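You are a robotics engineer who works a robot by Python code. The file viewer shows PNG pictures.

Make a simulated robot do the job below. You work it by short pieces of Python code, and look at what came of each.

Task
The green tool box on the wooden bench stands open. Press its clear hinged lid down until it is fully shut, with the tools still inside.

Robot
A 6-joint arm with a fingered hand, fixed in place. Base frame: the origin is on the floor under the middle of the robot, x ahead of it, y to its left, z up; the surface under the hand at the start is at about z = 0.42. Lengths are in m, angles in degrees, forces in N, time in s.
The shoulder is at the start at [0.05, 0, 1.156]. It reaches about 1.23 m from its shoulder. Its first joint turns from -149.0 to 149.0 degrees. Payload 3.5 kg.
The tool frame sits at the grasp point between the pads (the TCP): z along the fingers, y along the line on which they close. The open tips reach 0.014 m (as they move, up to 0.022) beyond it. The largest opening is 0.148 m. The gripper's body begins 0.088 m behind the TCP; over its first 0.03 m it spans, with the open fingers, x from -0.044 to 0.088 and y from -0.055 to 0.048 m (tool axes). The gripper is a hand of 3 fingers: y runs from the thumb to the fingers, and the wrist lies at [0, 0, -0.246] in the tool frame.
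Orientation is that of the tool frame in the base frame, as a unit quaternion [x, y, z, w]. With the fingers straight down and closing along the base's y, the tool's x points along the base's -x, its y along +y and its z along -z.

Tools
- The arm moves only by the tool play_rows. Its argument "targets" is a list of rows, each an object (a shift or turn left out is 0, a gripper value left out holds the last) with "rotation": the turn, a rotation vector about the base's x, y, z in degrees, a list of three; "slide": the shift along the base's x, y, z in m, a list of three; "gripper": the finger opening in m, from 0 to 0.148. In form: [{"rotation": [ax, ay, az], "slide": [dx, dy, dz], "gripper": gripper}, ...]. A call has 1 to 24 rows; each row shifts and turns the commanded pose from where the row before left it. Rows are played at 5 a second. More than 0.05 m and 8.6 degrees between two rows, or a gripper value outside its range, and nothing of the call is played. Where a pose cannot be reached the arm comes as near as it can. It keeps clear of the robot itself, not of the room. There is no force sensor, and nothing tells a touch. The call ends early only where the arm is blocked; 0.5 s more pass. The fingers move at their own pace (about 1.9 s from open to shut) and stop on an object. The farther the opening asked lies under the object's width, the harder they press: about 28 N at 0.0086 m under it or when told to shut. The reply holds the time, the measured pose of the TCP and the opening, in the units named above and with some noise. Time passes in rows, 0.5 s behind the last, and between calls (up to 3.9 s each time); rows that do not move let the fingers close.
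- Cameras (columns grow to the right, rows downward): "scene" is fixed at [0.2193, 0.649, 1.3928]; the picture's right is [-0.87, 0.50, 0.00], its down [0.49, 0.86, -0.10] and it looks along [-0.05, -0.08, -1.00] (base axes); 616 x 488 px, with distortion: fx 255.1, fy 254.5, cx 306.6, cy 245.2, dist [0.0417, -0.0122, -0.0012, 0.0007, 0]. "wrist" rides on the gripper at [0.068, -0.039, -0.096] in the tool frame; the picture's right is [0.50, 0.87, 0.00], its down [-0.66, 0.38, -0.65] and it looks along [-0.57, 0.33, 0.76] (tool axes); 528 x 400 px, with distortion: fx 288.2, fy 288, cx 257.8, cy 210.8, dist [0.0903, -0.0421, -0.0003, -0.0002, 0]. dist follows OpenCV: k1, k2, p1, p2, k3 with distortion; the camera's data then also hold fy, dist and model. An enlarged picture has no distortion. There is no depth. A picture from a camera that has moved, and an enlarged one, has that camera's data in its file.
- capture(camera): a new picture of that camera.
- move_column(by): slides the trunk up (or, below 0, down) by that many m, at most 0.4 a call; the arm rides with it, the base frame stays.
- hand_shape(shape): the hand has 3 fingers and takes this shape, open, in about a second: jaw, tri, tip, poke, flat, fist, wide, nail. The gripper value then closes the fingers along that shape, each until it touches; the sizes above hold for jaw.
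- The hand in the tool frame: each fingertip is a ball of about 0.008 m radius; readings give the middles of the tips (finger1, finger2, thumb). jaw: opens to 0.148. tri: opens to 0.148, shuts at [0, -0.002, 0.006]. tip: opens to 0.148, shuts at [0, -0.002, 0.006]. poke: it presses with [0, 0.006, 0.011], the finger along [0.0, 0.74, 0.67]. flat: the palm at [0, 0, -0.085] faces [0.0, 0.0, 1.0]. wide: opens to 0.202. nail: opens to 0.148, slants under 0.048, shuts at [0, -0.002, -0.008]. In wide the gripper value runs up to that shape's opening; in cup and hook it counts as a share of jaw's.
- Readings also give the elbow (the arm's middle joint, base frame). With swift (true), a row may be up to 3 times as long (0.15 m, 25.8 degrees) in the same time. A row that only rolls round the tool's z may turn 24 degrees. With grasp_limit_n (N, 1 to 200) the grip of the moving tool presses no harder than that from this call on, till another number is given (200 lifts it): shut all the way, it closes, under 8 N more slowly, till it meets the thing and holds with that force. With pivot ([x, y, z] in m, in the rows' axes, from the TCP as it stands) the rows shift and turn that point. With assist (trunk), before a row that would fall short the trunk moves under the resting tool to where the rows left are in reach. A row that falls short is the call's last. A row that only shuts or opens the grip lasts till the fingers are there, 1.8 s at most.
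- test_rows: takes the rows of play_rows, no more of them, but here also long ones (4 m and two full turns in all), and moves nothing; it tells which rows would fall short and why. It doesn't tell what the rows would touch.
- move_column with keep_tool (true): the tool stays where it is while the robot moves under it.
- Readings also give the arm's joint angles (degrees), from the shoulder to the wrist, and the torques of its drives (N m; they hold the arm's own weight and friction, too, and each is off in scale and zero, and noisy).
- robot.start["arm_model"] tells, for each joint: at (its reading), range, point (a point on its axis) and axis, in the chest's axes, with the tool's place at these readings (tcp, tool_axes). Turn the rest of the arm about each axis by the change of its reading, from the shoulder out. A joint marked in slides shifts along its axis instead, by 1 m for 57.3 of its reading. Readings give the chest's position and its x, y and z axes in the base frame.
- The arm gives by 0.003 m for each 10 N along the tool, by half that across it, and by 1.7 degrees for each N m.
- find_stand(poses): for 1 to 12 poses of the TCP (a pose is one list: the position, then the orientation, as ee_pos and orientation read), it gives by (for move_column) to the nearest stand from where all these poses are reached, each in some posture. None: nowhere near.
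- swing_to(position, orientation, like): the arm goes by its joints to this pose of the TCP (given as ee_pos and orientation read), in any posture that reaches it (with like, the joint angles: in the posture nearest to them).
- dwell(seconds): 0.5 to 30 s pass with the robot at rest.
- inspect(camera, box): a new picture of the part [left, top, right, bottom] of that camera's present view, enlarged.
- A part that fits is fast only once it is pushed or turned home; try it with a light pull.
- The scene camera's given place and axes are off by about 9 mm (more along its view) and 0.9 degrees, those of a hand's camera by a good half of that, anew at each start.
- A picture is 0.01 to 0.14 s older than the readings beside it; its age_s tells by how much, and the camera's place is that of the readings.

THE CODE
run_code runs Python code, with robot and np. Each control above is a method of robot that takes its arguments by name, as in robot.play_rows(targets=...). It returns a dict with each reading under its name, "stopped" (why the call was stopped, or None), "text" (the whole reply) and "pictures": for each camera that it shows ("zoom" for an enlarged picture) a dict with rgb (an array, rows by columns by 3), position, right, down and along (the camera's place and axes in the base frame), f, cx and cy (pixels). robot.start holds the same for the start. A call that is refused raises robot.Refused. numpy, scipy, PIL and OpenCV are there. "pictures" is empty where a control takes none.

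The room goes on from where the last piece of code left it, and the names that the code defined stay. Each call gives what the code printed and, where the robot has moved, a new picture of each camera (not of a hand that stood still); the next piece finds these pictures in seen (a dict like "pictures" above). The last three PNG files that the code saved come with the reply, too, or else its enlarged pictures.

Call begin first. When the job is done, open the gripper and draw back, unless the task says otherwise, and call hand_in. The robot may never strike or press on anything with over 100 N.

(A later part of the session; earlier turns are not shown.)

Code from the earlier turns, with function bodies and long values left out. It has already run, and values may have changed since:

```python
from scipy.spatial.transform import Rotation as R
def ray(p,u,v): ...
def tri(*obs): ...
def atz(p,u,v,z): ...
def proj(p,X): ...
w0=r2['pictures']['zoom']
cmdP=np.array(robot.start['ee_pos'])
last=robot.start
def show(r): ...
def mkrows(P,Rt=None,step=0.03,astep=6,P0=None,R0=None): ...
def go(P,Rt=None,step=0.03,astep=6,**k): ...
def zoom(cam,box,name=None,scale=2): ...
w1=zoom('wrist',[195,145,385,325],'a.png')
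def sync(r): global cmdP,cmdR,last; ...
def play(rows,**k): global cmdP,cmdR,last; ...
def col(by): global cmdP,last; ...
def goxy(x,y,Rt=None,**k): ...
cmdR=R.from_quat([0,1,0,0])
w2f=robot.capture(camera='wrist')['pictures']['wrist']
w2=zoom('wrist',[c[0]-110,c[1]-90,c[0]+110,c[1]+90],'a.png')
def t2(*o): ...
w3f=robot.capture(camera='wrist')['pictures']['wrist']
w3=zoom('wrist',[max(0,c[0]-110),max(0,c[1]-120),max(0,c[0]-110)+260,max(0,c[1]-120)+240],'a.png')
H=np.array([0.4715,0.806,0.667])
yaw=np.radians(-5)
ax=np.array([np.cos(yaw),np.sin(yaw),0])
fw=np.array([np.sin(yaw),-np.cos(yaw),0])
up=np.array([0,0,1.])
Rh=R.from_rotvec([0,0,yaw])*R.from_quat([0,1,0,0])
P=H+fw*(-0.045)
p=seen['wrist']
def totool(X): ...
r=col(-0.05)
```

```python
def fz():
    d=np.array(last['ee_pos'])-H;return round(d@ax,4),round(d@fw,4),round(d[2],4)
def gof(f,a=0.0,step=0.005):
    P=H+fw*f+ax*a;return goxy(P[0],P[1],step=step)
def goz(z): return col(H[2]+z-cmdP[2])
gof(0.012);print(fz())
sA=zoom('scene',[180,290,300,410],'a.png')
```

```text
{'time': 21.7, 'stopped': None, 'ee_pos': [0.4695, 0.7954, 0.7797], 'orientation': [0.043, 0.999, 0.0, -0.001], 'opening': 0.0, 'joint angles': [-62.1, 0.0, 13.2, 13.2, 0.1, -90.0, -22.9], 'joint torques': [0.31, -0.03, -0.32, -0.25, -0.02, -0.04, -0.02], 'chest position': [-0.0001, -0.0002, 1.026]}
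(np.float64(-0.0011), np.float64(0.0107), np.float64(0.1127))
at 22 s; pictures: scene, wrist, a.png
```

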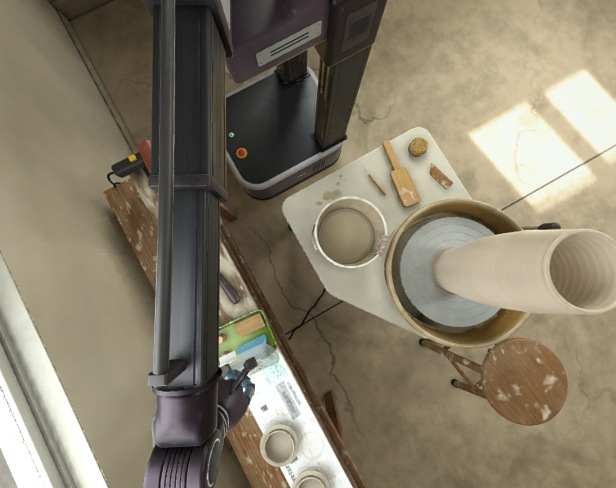

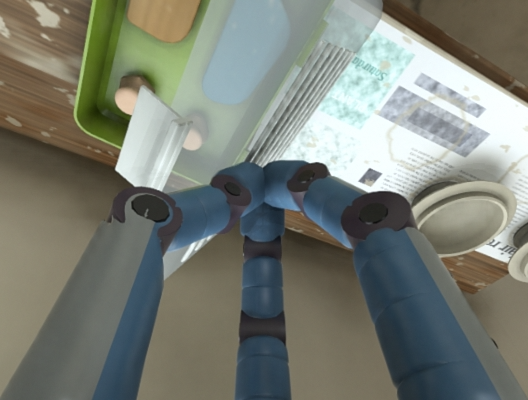

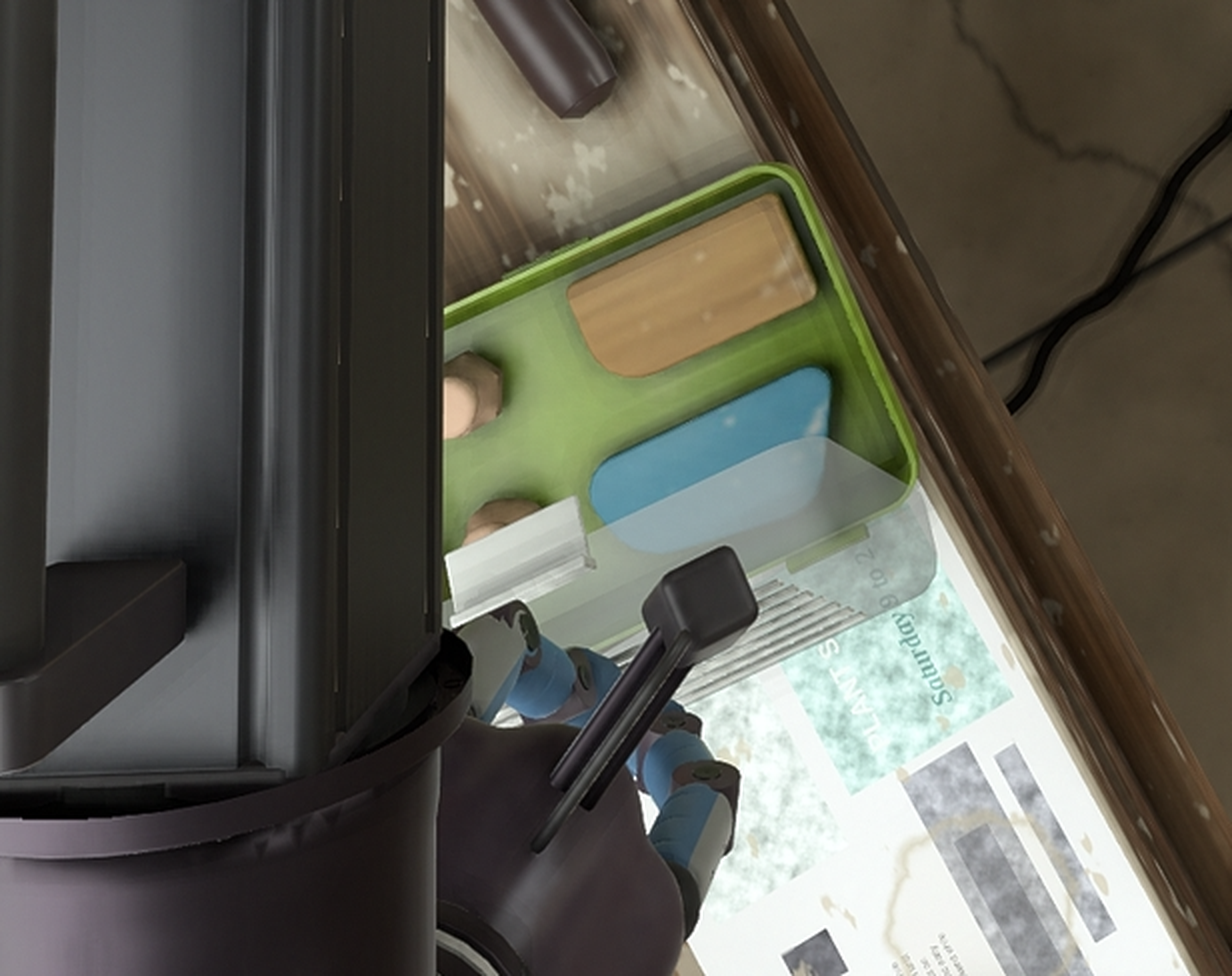

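```python
gof(0.025);goz(0.105);gof(0.042);goz(0.096);gof(0.056);goz(0.087);print(fz())
sA=zoom('scene',[180,290,300,410],'a.png')
```

```text
{'time': 22.7, 'stopped': None, 'ee_pos': [0.4681, 0.7804, 0.7794], 'orientation': [0.043, 0.999, 0.0, -0.001], 'opening': 0.0, 'joint angles': [-61.8, 0.0, 12.8, 12.8, 0.1, -90.0, -23.3], 'joint torques': [0.19, -0.04, 0.09, -0.12, 0.01, -0.02, -0.01], 'chest position': [-0.0, -0.0003, 1.026]}
{'time': 23.7, 'stopped': None, 'ee_pos': [0.4688, 0.7814, 0.7727], 'orientation': [0.043, 0.999, 0.0, -0.001], 'opening': 0.0, 'joint angles': [-61.8, 0.0, 12.8, 12.8, 0.0, -90.0, -23.3], 'joint torques': [-0.41, -0.01, -0.01, 0.0, 0.0, -0.01, 0.02], 'chest position': [0.0, -0.0008, 1.0172]}
{'time': 25.0, 'stopped': None, 'ee_pos': [0.4668, 0.7641, 0.7702], 'orientation': [0.043, 0.999, 0.0, -0.001], 'opening': 0.0, 'joint angles': [-61.4, 0.0, 12.3, 12.3, 0.1, -90.0, -23.7], 'joint torques': [0.12, -0.02, 0.3, -0.11, 0.01, -0.03, -0.01], 'chest position': [0.0, -0.0009, 1.0171]}
{'time': 25.7, 'stopped': None, 'ee_pos': [0.4667, 0.7652, 0.7632], 'orientation': [0.043, 0.999, 0.0, -0.001], 'opening': 0.0, 'joint angles': [-61.4, 0.0, 12.4, 12.4, 0.0, -90.0, -23.7], 'joint torques': [-0.18, -0.02, 0.15, 0.15, -0.01, -0.02, 0.01], 'chest position': [-0.0008, 0.0007, 1.0085]}
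{'time': 26.9, 'stopped': None, 'ee_pos': [0.4648, 0.7511, 0.763], 'orientation': [0.043, 0.999, 0.0, -0.001], 'opening': 0.0, 'joint angles': [-61.1, 0.0, 12.0, 12.0, 0.0, -90.0, -24.0], 'joint torques': [-0.29, 0.01, 0.17, 0.25, -0.01, -0.06, 0.0], 'chest position': [-0.0008, 0.0007, 1.0084]}
{'time': 27.7, 'stopped': None, 'ee_pos': [0.4658, 0.7512, 0.7524], 'orientation': [0.043, 0.999, 0.0, -0.001], 'opening': 0.0, 'joint angles': [-61.1, 0.0, 12.0, 12.0, 0.0, -90.0, -24.0], 'joint torques': [-0.21, -0.01, 0.05, 0.02, -0.01, -0.03, 0.0], 'chest position': [-0.0008, -0.0008, 0.998]}
(np.float64(-0.0009), np.float64(0.0551), np.float64(0.0854))
at 28 s; pictures: scene, wrist, a.png
```

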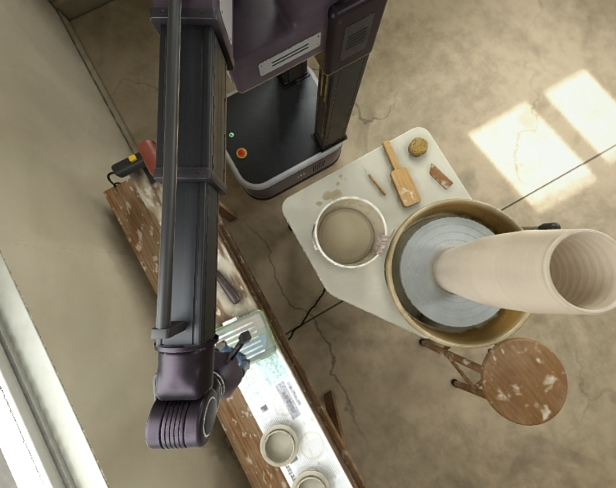

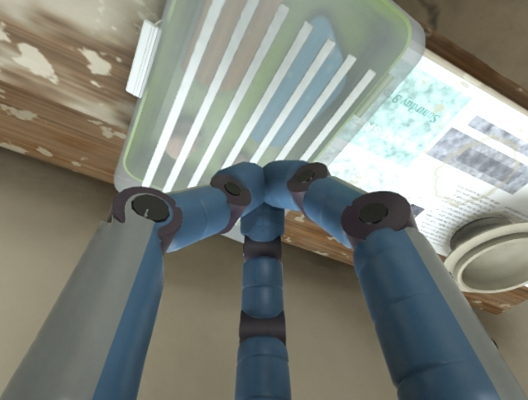

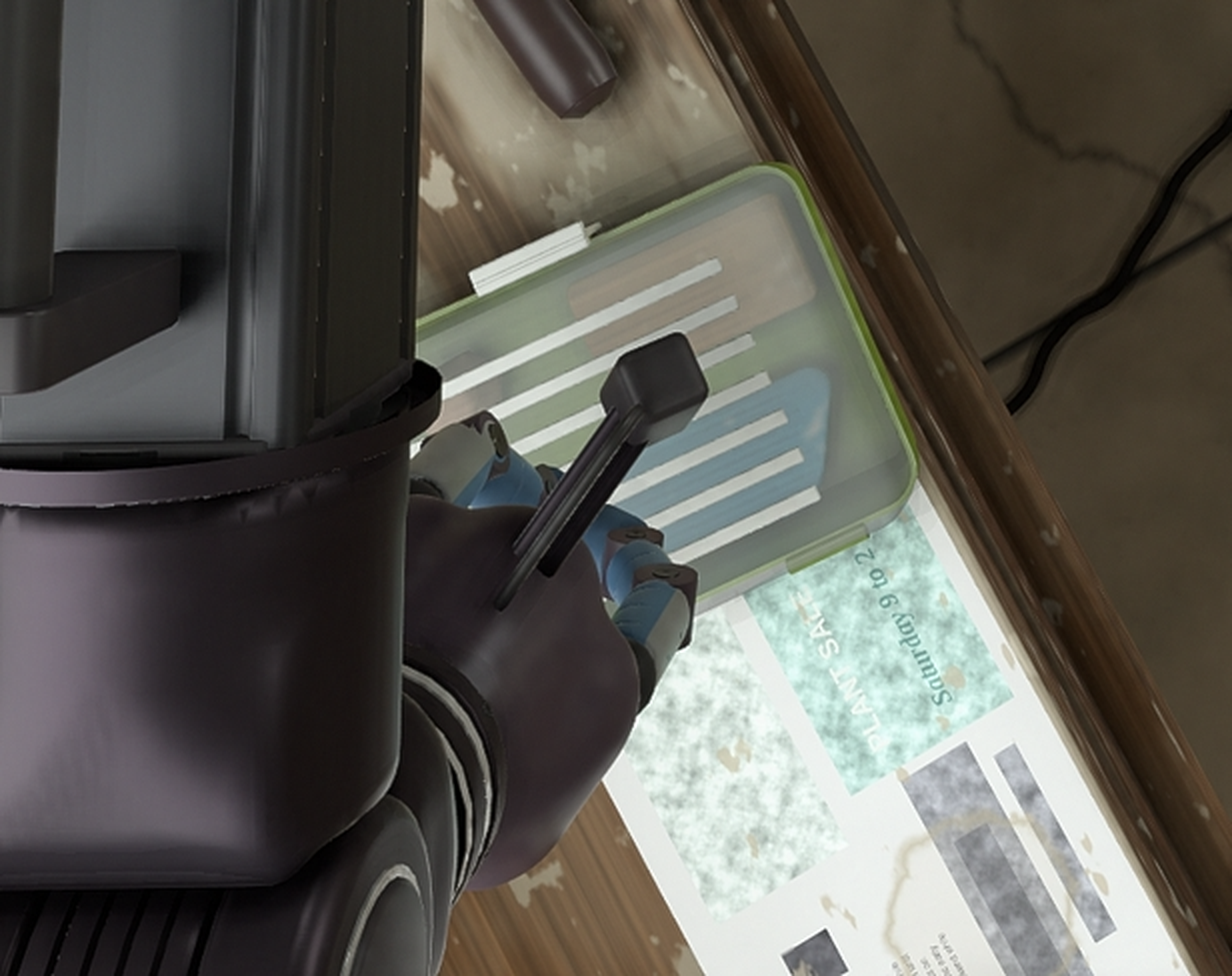

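```python
wa=robot.capture(camera='wrist')['pictures']['wrist']
wa_z=zoom('wrist',[110,0,430,240],'c.png')
P=H+fw*0.20+ax*(-0.06)
goxy(P[0],P[1],step=0.025)
wb=robot.capture(camera='wrist')['pictures']['wrist']
c=proj(wb,H+fw*0.12+up*0.0);print(c)
wb_z=zoom('wrist',[c[0]-100,c[1]-80,c[0]+100,c[1]+80],'b.png')
sB=zoom('scene',[180,290,300,410],'a.png')
```

```text
{'time': 29.5, 'stopped': None, 'ee_pos': [0.3928, 0.6123, 0.7532], 'orientation': [0.043, 0.999, 0.0, 0.0], 'opening': 0.0, 'joint angles': [-60.8, 0.0, 7.5, 7.5, 0.0, -90.0, -24.3], 'joint torques': [-0.25, -0.02, 0.22, 0.07, 0.0, -0.1, 0.02], 'chest position': [-0.0008, -0.0008, 0.9981]}
[299.64834531 224.47676169]
at 30 s; pictures: scene, wrist, c.png, b.png, a.png
```

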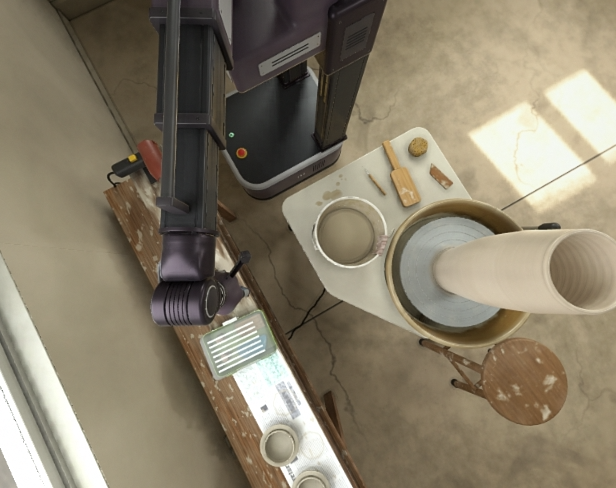

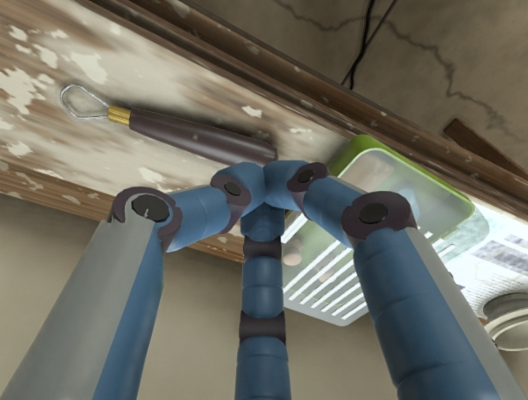

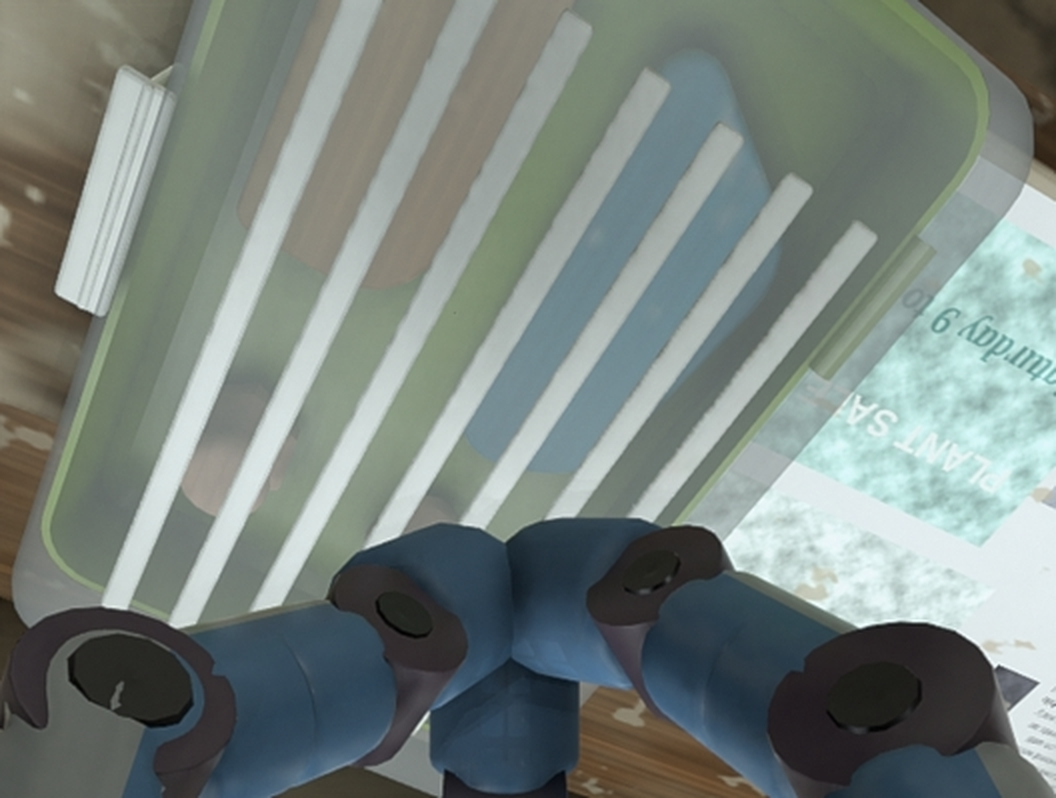

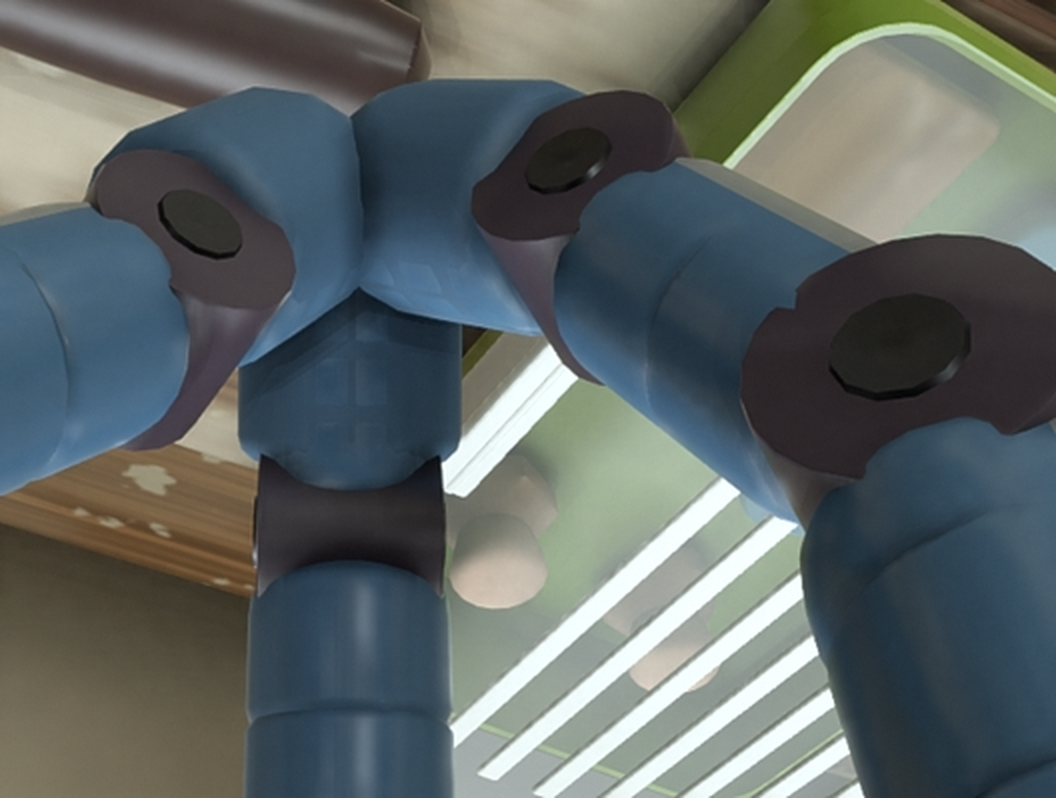

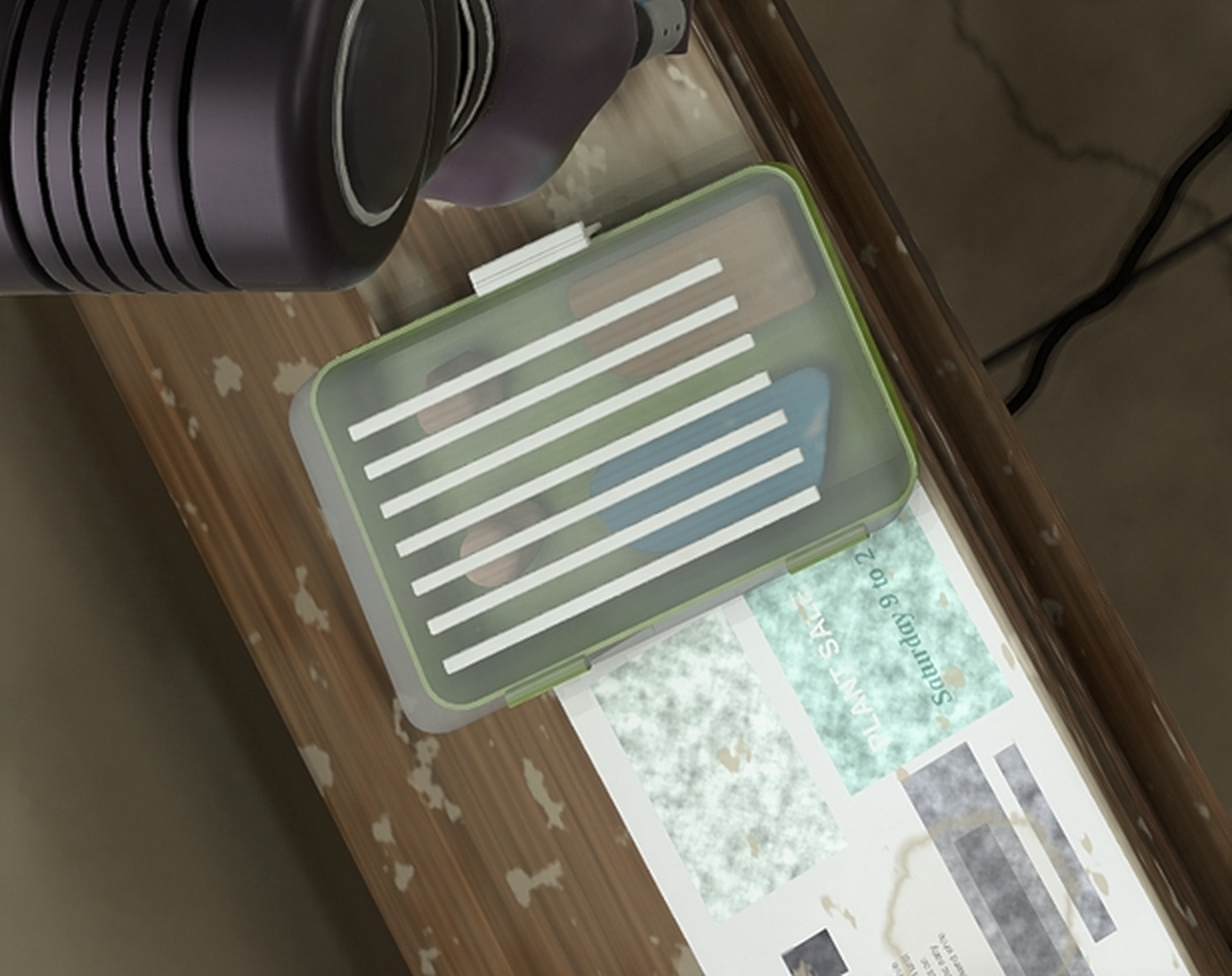

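```python
goxy(0.335,0.52,step=0.025)
play([{'gripper':0.148}])
col(0.715-cmdP[2])
wc=robot.capture(camera='wrist')['pictures']['wrist']
c=proj(wc,H+fw*0.10+up*0.0);print(c)
wc_z=zoom('wrist',[c[0]-85,c[1]-75,c[0]+85,c[1]+55],'a.png')
c=proj(wc,H+fw*0.125+up*0.0);print(c)
wc_z2=zoom('wrist',[c[0]-44,c[1]-33,c[0]+44,c[1]+33],'b.png')
```

```text
{'time': 31.0, 'stopped': None, 'ee_pos': [0.3334, 0.5216, 0.7535], 'orientation': [0.043, 0.999, 0.001, 0.0], 'opening': 0.0, 'joint angles': [-61.5, 0.0, 4.4, 4.4, 0.0, -89.9, -23.6], 'joint torques': [-0.58, -0.01, -0.02, -0.02, 0.03, -0.09, 0.05], 'chest position': [-0.0008, -0.0009, 0.9981]}
{'time': 33.2, 'stopped': None, 'ee_pos': [0.3327, 0.522, 0.7132], 'orientation': [0.043, 0.999, 0.0, -0.001], 'opening': 0.1476, 'joint angles': [-61.5, 0.0, 4.4, 4.4, 0.1, -90.0, -23.6], 'joint torques': [-0.35, -0.04, -0.02, 0.18, -0.02, -0.04, 0.01], 'chest position': [-0.0005, 0.0005, 0.9599]}
[372.03817932 328.93128853]
[352.12677677 321.88194708]
at 33 s; pictures: scene, wrist, a.png, b.png
```

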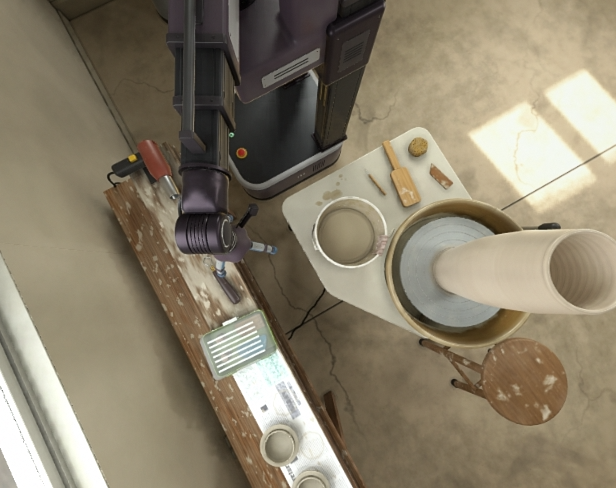

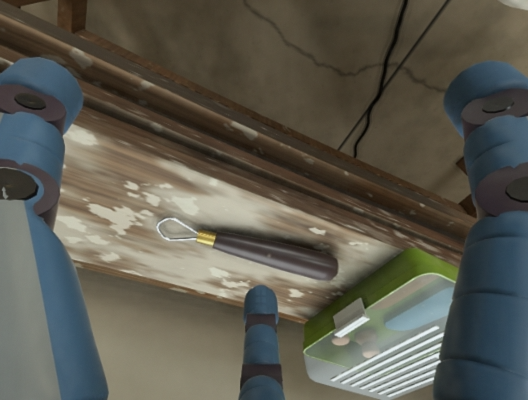

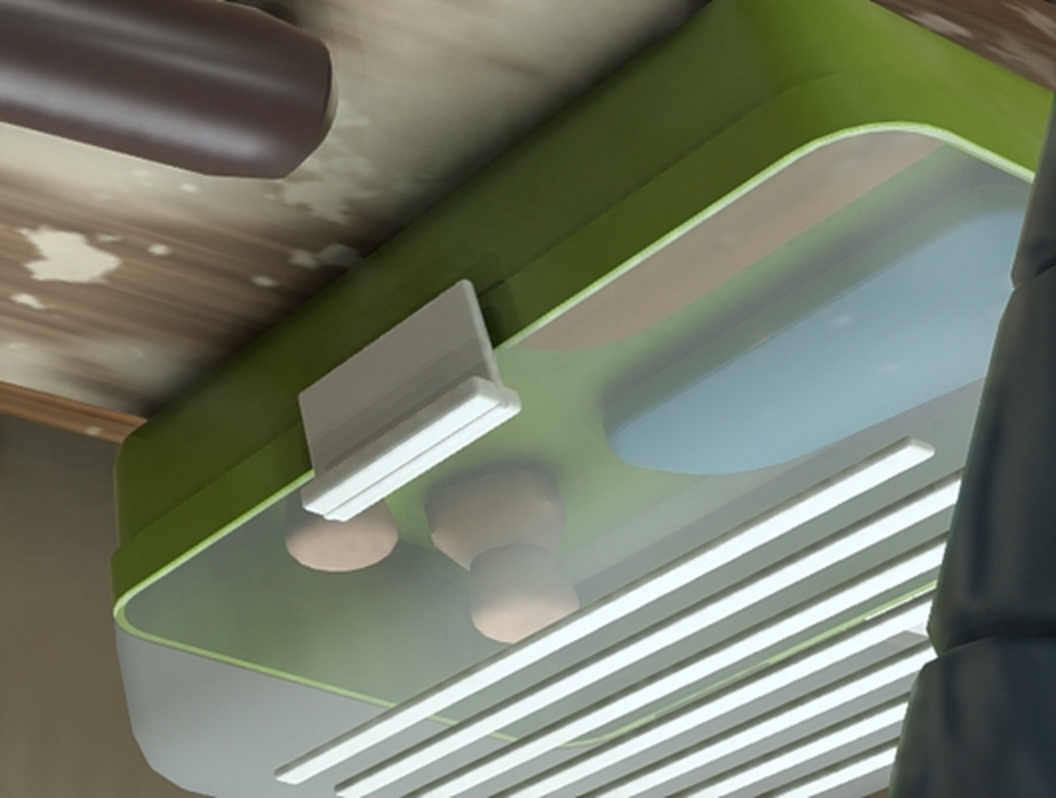

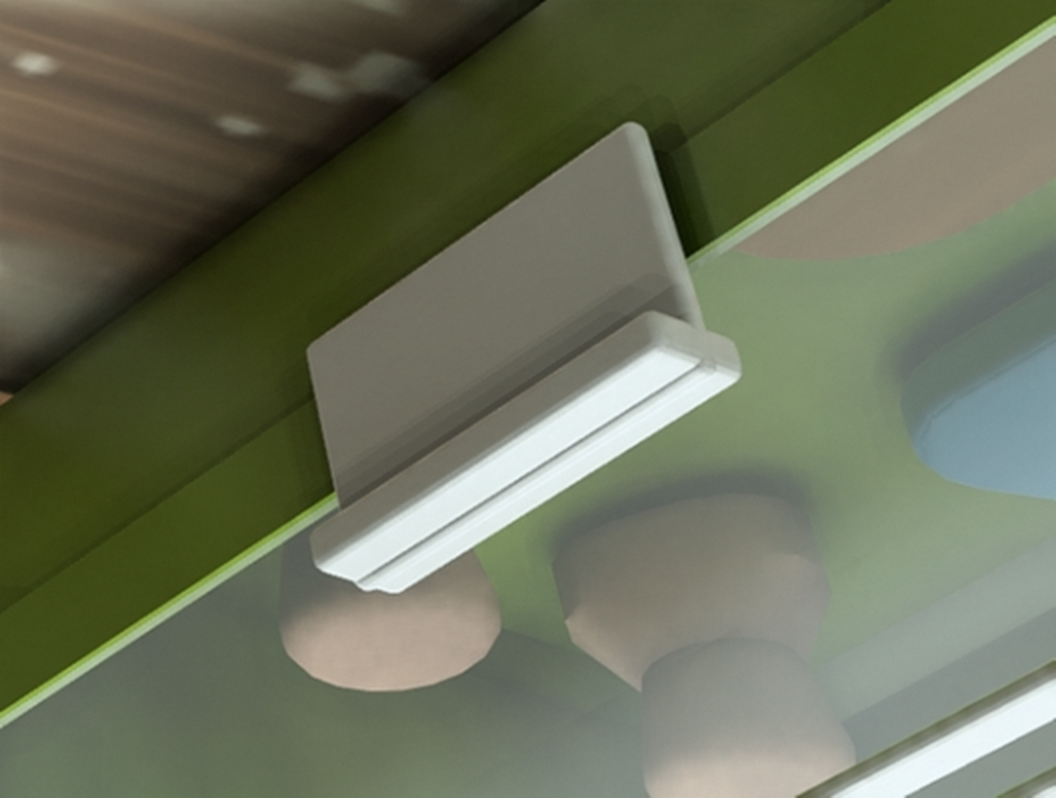

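```python
def box(X): d=np.array(X)-H;return np.round([d@ax,d@fw,d[2]],4)
def ata(p,u,v,a):
    o,d=ray(p,(u-0.5)/2,(v-0.5)/2);t=(a-(o-H)@ax)/(d@ax);return box(o+d*t)
print('open ribs',box([0.5382,0.7936,0.7712]),box([0.4114,0.8047,0.7714]))
print('r1 near',ata(wc_z,922,446,-0.0598),'r1 far',ata(wc_z,283,777,0.0675))
print('r2 far',t2((wc_z,343,795),(wb_z,490,775)))
X,e=t2((wc_z2,395,592),(wb_z,458,495),(wa_z,100,316));print('latch top far',box(X),e)
X,e=t2((wc_z2,739,375),(wa_z,174,97));print('latch top near',box(X),e)
X,e=t2((wc_z,117,608),(wa_z,44,530));print('rim A',box(X),e)
for uv in [(575,20),(655,77),(728,131),(797,182),(864,230)]: print(ata(wa_z,*uv,-0.0598))
```

```text
open ribs [0.0675 0.0065 0.1042] [-0.0598  0.0065  0.1044]
r1 near [-0.0598  0.0995  0.0236] r1 far [0.0675 0.1014 0.0244]
r2 far (array([0.5352, 0.7162, 0.6898]), [0.0005, 0.0005])
latch top far [0.0215 0.1225 0.0051] [0.0004, 0.0003, 0.0001]
latch top near [-0.0181  0.1221  0.0046] [0.0002, 0.0002]
rim A [ 0.0799  0.1221 -0.0043] [0.0005, 0.0005]
[-0.0598  0.0753  0.026 ]
[-0.0598  0.0619  0.0246]
[-0.0598  0.0495  0.0265]
[-0.0598  0.0373  0.0283]
[-0.0598  0.0239  0.0276]
at 33 s; pictures: none, as the robot has not moved
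```

```python
Pview=cmdP.copy()
col(0.745-cmdP[2])
play([{'gripper':0.0}])
P=H+fw*0.099+ax*0.002
goxy(P[0],P[1],step=0.025)
col(0.712-cmdP[2])
def stat(n=6):
    o=[];ft=[]
    for i in range(n):
        q=robot.capture(camera='wrist')
        if 'ee_pos' not in q: q=robot.dwell(seconds=0.5)
        o.append(q['ee_pos']+[q['chest position'][2]]);ft.append(q['fingertips'])
    o=np.mean(o,0);print('tcp',o[:3].round(4),'chest',o[3].round(4),'diff',(o[3]-o[2]).round(4),'tips',np.mean(ft,0).round(4).tolist())
stat();print(fz())
pics=[robot.capture(camera='wrist')['pictures']['wrist']]
```

```text
{'time': 34.1, 'stopped': None, 'ee_pos': [0.3338, 0.5212, 0.7443], 'orientation': [0.043, 0.999, 0.0, -0.001], 'opening': 0.1476, 'joint angles': [-61.5, 0.0, 4.4, 4.4, 0.1, -90.0, -23.6], 'joint torques': [-0.28, -0.01, 0.09, -0.21, 0.01, -0.01, 0.01], 'chest position': [0.0003, 0.0009, 0.9903]}
{'time': 42.5, 'stopped': None, 'ee_pos': [0.464, 0.709, 0.7436], 'orientation': [0.043, 0.999, -0.001, -0.001], 'opening': 0.0, 'joint angles': [-59.7, 0.0, 10.9, 10.9, 0.0, -90.1, -25.3], 'joint torques': [-0.51, -0.04, -0.36, -0.23, -0.01, 0.06, 0.02], 'chest position': [0.0004, 0.001, 0.99]}
{'time': 43.5, 'stopped': None, 'ee_pos': [0.4628, 0.7099, 0.7106], 'orientation': [0.043, 0.999, 0.0, -0.001], 'opening': 0.0, 'joint angles': [-59.8, 0.0, 10.9, 10.9, 0.0, -90.0, -25.3], 'joint torques': [-0.26, -0.01, 0.07, 0.1, 0.0, -0.02, 0.01], 'chest position': [0.0001, 0.0009, 0.9559]}
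tcp [0.4628 0.7099 0.711 ] chest 0.9563 diff 0.2453 tips [[0.0059, 0.002, 0.0066], [-0.0042, 0.0037, 0.0063], [-0.0001, -0.0058, 0.0049]]
(np.float64(-0.0003), np.float64(0.0965), np.float64(0.0436))
at 47 s; pictures: scene, wrist
```

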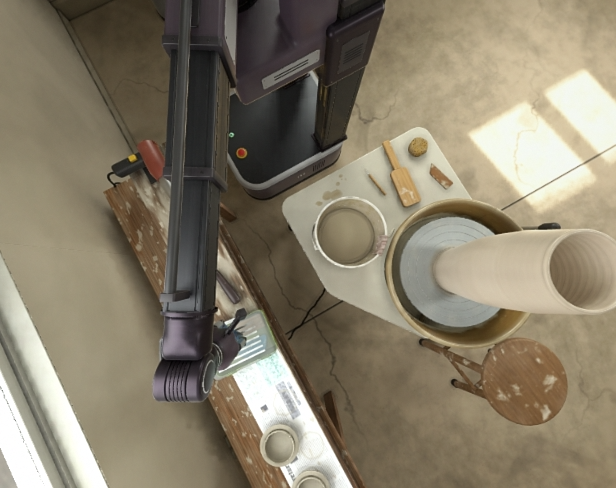

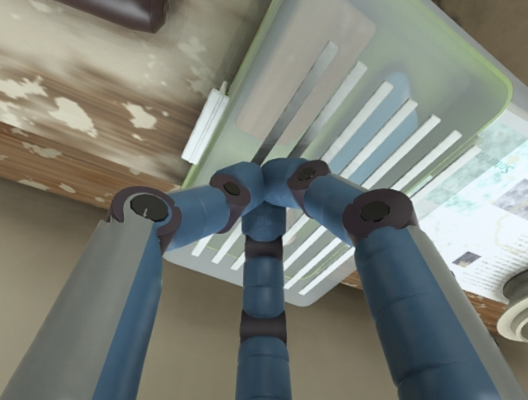

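```python
gof(0.103,0.002)
for i in range(3):
    col(-0.003);stat(4);pics.append(robot.capture(camera='wrist')['pictures']['wrist'])
    zoom('wrist',[150,60,330,220],'abc'[i]+'.png',1)
```

```text
{'time': 47.1, 'stopped': None, 'ee_pos': [0.4634, 0.7055, 0.7128], 'orientation': [0.043, 0.999, 0.0, -0.001], 'opening': 0.0, 'joint angles': [-59.6, 0.0, 10.8, 10.8, 0.1, -90.0, -25.5], 'joint torques': [-0.03, -0.03, -0.25, -0.26, 0.02, 0.0, -0.02], 'chest position': [0.0002, -0.001, 0.9579]}
{'time': 47.8, 'stopped': None, 'ee_pos': [0.4638, 0.7057, 0.7083], 'orientation': [0.043, 0.999, 0.0, -0.001], 'opening': 0.0, 'joint angles': [-59.6, 0.0, 10.8, 10.8, 0.0, -90.0, -25.5], 'joint torques': [-0.37, 0.01, -0.13, -0.08, 0.0, -0.02, 0.02], 'chest position': [0.0007, 0.0, 0.9549]}
tcp [0.4638 0.7057 0.7084] chest 0.955 diff 0.2466 tips [[0.0059, 0.002, 0.0066], [-0.0042, 0.0037, 0.0063], [-0.0001, -0.0058, 0.0049]]
{'time': 50.4, 'stopped': None, 'ee_pos': [0.4629, 0.7058, 0.7077], 'orientation': [0.043, 0.999, 0.002, 0.0], 'opening': 0.0, 'joint angles': [-59.6, 0.0, 10.8, 10.8, 0.1, -89.9, -25.5], 'joint torques': [-0.11, -0.03, -1.51, -1.65, -0.03, -0.56, 0.0], 'chest position': [-0.0024, -0.0013, 0.9512]}
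tcp [0.4629 0.7058 0.7076] chest 0.9508 diff 0.2432 tips [[0.0059, 0.002, 0.0066], [-0.0042, 0.0037, 0.0063], [-0.0001, -0.0058, 0.0049]]
{'time': 53.0, 'stopped': None, 'ee_pos': [0.4628, 0.7054, 0.7062], 'orientation': [0.043, 0.999, 0.004, 0.001], 'opening': 0.0, 'joint angles': [-59.6, 0.0, 10.8, 10.8, 0.0, -89.8, -25.5], 'joint torques': [-0.48, -0.05, -2.67, -2.88, 0.04, -1.05, 0.01], 'chest position': [-0.0011, -0.0024, 0.9479]}
tcp [0.4627 0.7054 0.7062] chest 0.9496 diff 0.2435 tips [[0.0069, 0.0021, 0.0051], [-0.0042, 0.0025, 0.0047], [-0.0001, -0.0058, 0.0049]]
at 56 s; pictures: scene, wrist, a.png, b.png, c.png
```

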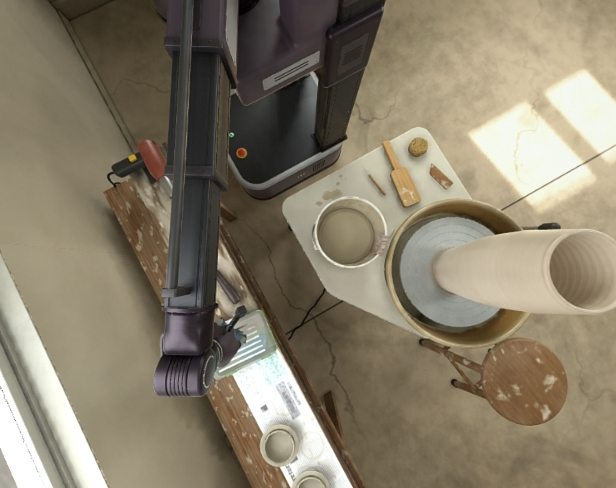

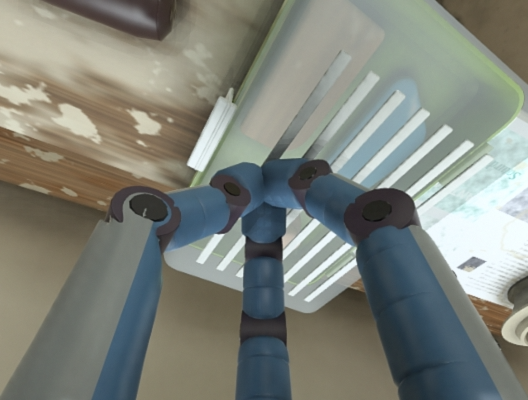

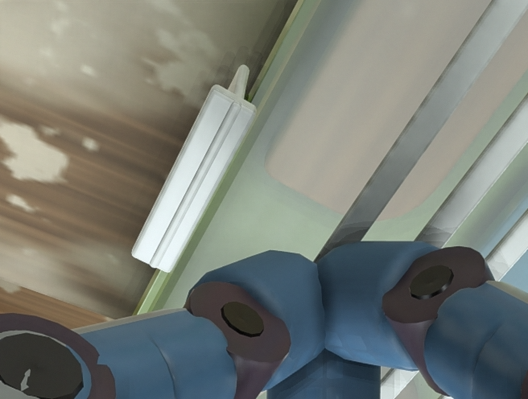

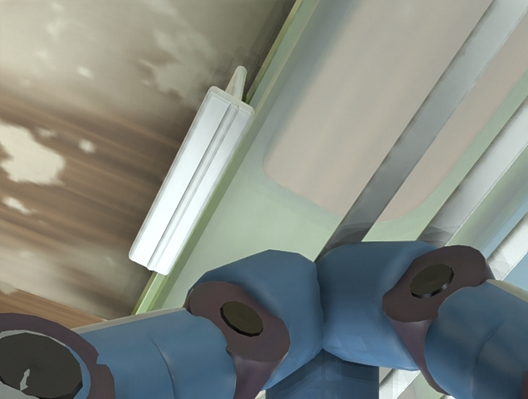

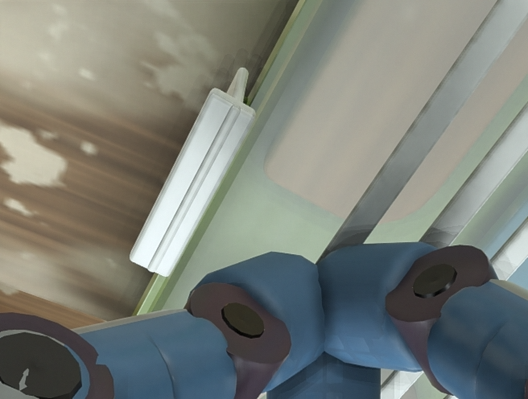

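```python
for i in range(2):
    col(-0.003);stat(3);pics.append(robot.capture(camera='wrist')['pictures']['wrist'])
    zoom('wrist',[150,60,330,220],'abc'[i]+'.png',1)
```

```text
{'time': 57.2, 'stopped': 'the arm was blocked; the commanded pose is now the measured one', 'ee_pos': [0.4626, 0.7051, 0.7057], 'orientation': [0.041, 0.999, 0.0, 0.001], 'opening': 0.0, 'joint angles': [-59.7, 0.0, 10.9, 10.9, -0.1, -90.2, -25.5], 'joint torques': [-0.38, -0.02, 0.45, 0.47, 0.13, 0.3, 0.01], 'chest position': [-0.0021, -0.0024, 0.9491]}
time: 57.2
ee_pos: [0.4626, 0.7051, 0.7057]
orientation: [0.041, 0.999, 0.0, 0.001]
opening: 0.0
shape: jaw
fingertips: [[0.0059, 0.0031, 0.005], [-0.0042, 0.0025, 0.0047], [-0.0002, -0.0054, 0.0055]]
joint angles: [-59.7, 0.0, 10.9, 10.9, -0.1, -90.2, -25.5]
joint torques: [-0.38, -0.02, 0.45, 0.47, 0.13, 0.3, 0.01]
elbow: [0.414, 0.6222, 0.9471]
trunk travel left (down, up): [-0.463, 0.507]
chest position: [-0.0021, -0.0024, 0.9491]
chest axes: [[1.0, -0.0001, 0.0021], [0.0, 1.0, 0.0031], [-0.0021, -0.0031, 1.0]]
stopped: the arm was blocked; the commanded pose is now the measured one
tcp [0.4627 0.7051 0.7058] chest 0.9493 diff 0.2435 tips [[0.0059, 0.0031, 0.005], [-0.0042, 0.0025, 0.0047], [-0.0002, -0.0054, 0.0055]]
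{'time': 60.5, 'stopped': 'the arm was blocked; the commanded pose is now the measured one', 'ee_pos': [0.4631, 0.7038, 0.7054], 'orientation': [0.041, 0.999, 0.0, 0.001], 'opening': 0.0, 'joint angles': [-59.7, 0.0, 10.9, 10.9, -0.1, -90.2, -25.5], 'joint torques': [-0.48, -0.02, 0.34, 0.32, 0.16, 0.14, 0.02], 'chest position': [-0.0031, -0.0028, 0.9474]}
time: 60.5
ee_pos: [0.4631, 0.7038, 0.7054]
orientation: [0.041, 0.999, 0.0, 0.001]
opening: 0.0
shape: jaw
fingertips: [[0.0059, 0.0031, 0.005], [-0.0042, 0.0025, 0.0047], [-0.0002, -0.0054, 0.0055]]
joint angles: [-59.7, 0.0, 10.9, 10.9, -0.1, -90.2, -25.5]
joint torques: [-0.48, -0.02, 0.34, 0.32, 0.16, 0.14, 0.02]
elbow: [0.4154, 0.6224, 0.9463]
trunk travel left (down, up): [-0.463, 0.507]
chest position: [-0.0031, -0.0028, 0.9474]
chest axes: [[1.0, 0.0, 0.0026], [0.0, 1.0, 0.0039], [-0.0026, -0.0039, 1.0]]
stopped: the arm was blocked; the commanded pose is now the measured one
tcp [0.4631 0.7038 0.7054] chest 0.9474 diff 0.242 tips [[0.0059, 0.0031, 0.005], [-0.0042, 0.0025, 0.0047], [-0.0002, -0.0054, 0.0055]]
at 62 s; pictures: scene, wrist, a.png, b.png
```

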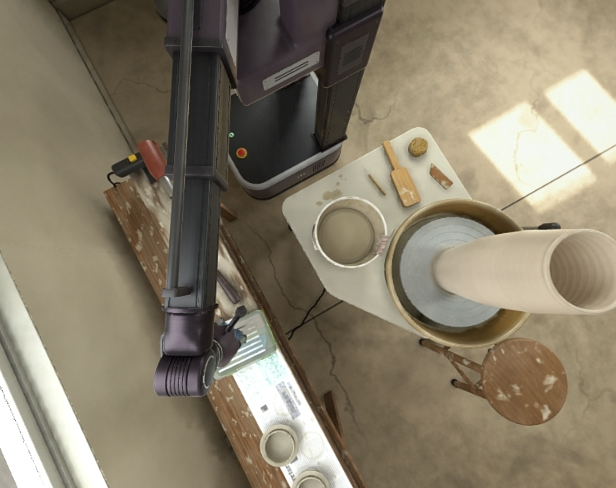

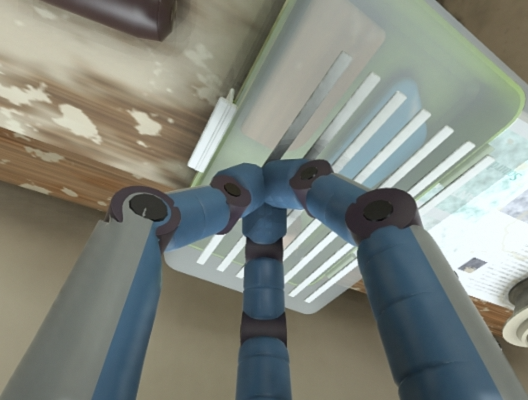

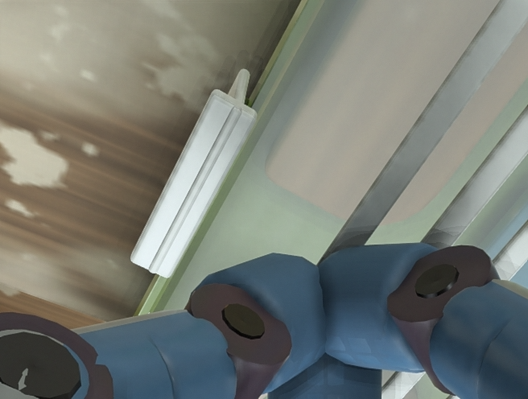

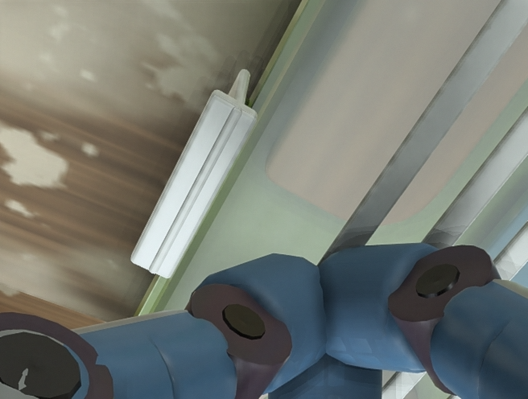

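```python
r=col(0.045);sync(r)
goxy(Pview[0],Pview[1],Rh,step=0.025)
play([{'gripper':0.148}])
col(0.7135-cmdP[2])
wd=robot.capture(camera='wrist')['pictures']['wrist']
c=proj(wd,H+fw*0.10+up*0.0);print(c)
wd_z=zoom('wrist',[c[0]-85,c[1]-75,c[0]+85,c[1]+55],'a.png')
c=proj(wd,H+fw*0.125+up*0.0);print(c)
wd_z2=zoom('wrist',[c[0]-44,c[1]-33,c[0]+44,c[1]+33],'b.png')
sC=zoom('scene',[180,290,300,410],'c.png')
```

```text
{'time': 63.2, 'stopped': None, 'ee_pos': [0.4643, 0.7082, 0.7466], 'orientation': [0.041, 0.999, -0.001, 0.0], 'opening': 0.0, 'joint angles': [-59.7, 0.0, 10.9, 10.9, 0.0, -90.1, -25.5], 'joint torques': [-0.14, 0.01, -0.06, -0.11, 0.0, -0.02, 0.01], 'chest position': [-0.0, -0.0003, 0.9918]}
{'time': 65.7, 'stopped': None, 'ee_pos': [0.3338, 0.5187, 0.7468], 'orientation': [0.041, 0.999, 0.0, 0.0], 'opening': 0.0, 'joint angles': [-61.2, 0.0, 4.3, 4.3, 0.0, -90.0, -23.9], 'joint torques': [-0.06, -0.01, 0.08, 0.13, 0.02, -0.09, 0.0], 'chest position': [-0.0, -0.0004, 0.9919]}
{'time': 67.9, 'stopped': None, 'ee_pos': [0.3356, 0.5194, 0.713], 'orientation': [0.043, 0.999, -0.001, -0.001], 'opening': 0.1467, 'joint angles': [-61.2, 0.0, 4.4, 4.4, 0.0, -90.1, -23.9], 'joint torques': [-0.33, -0.01, -0.03, 0.15, -0.01, -0.02, 0.02], 'chest position': [-0.0004, -0.0002, 0.958]}
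[376.59302144 330.3497686 ]
[356.69264513 323.28395443]
at 68 s; pictures: scene, wrist, a.png, b.png, c.png
```

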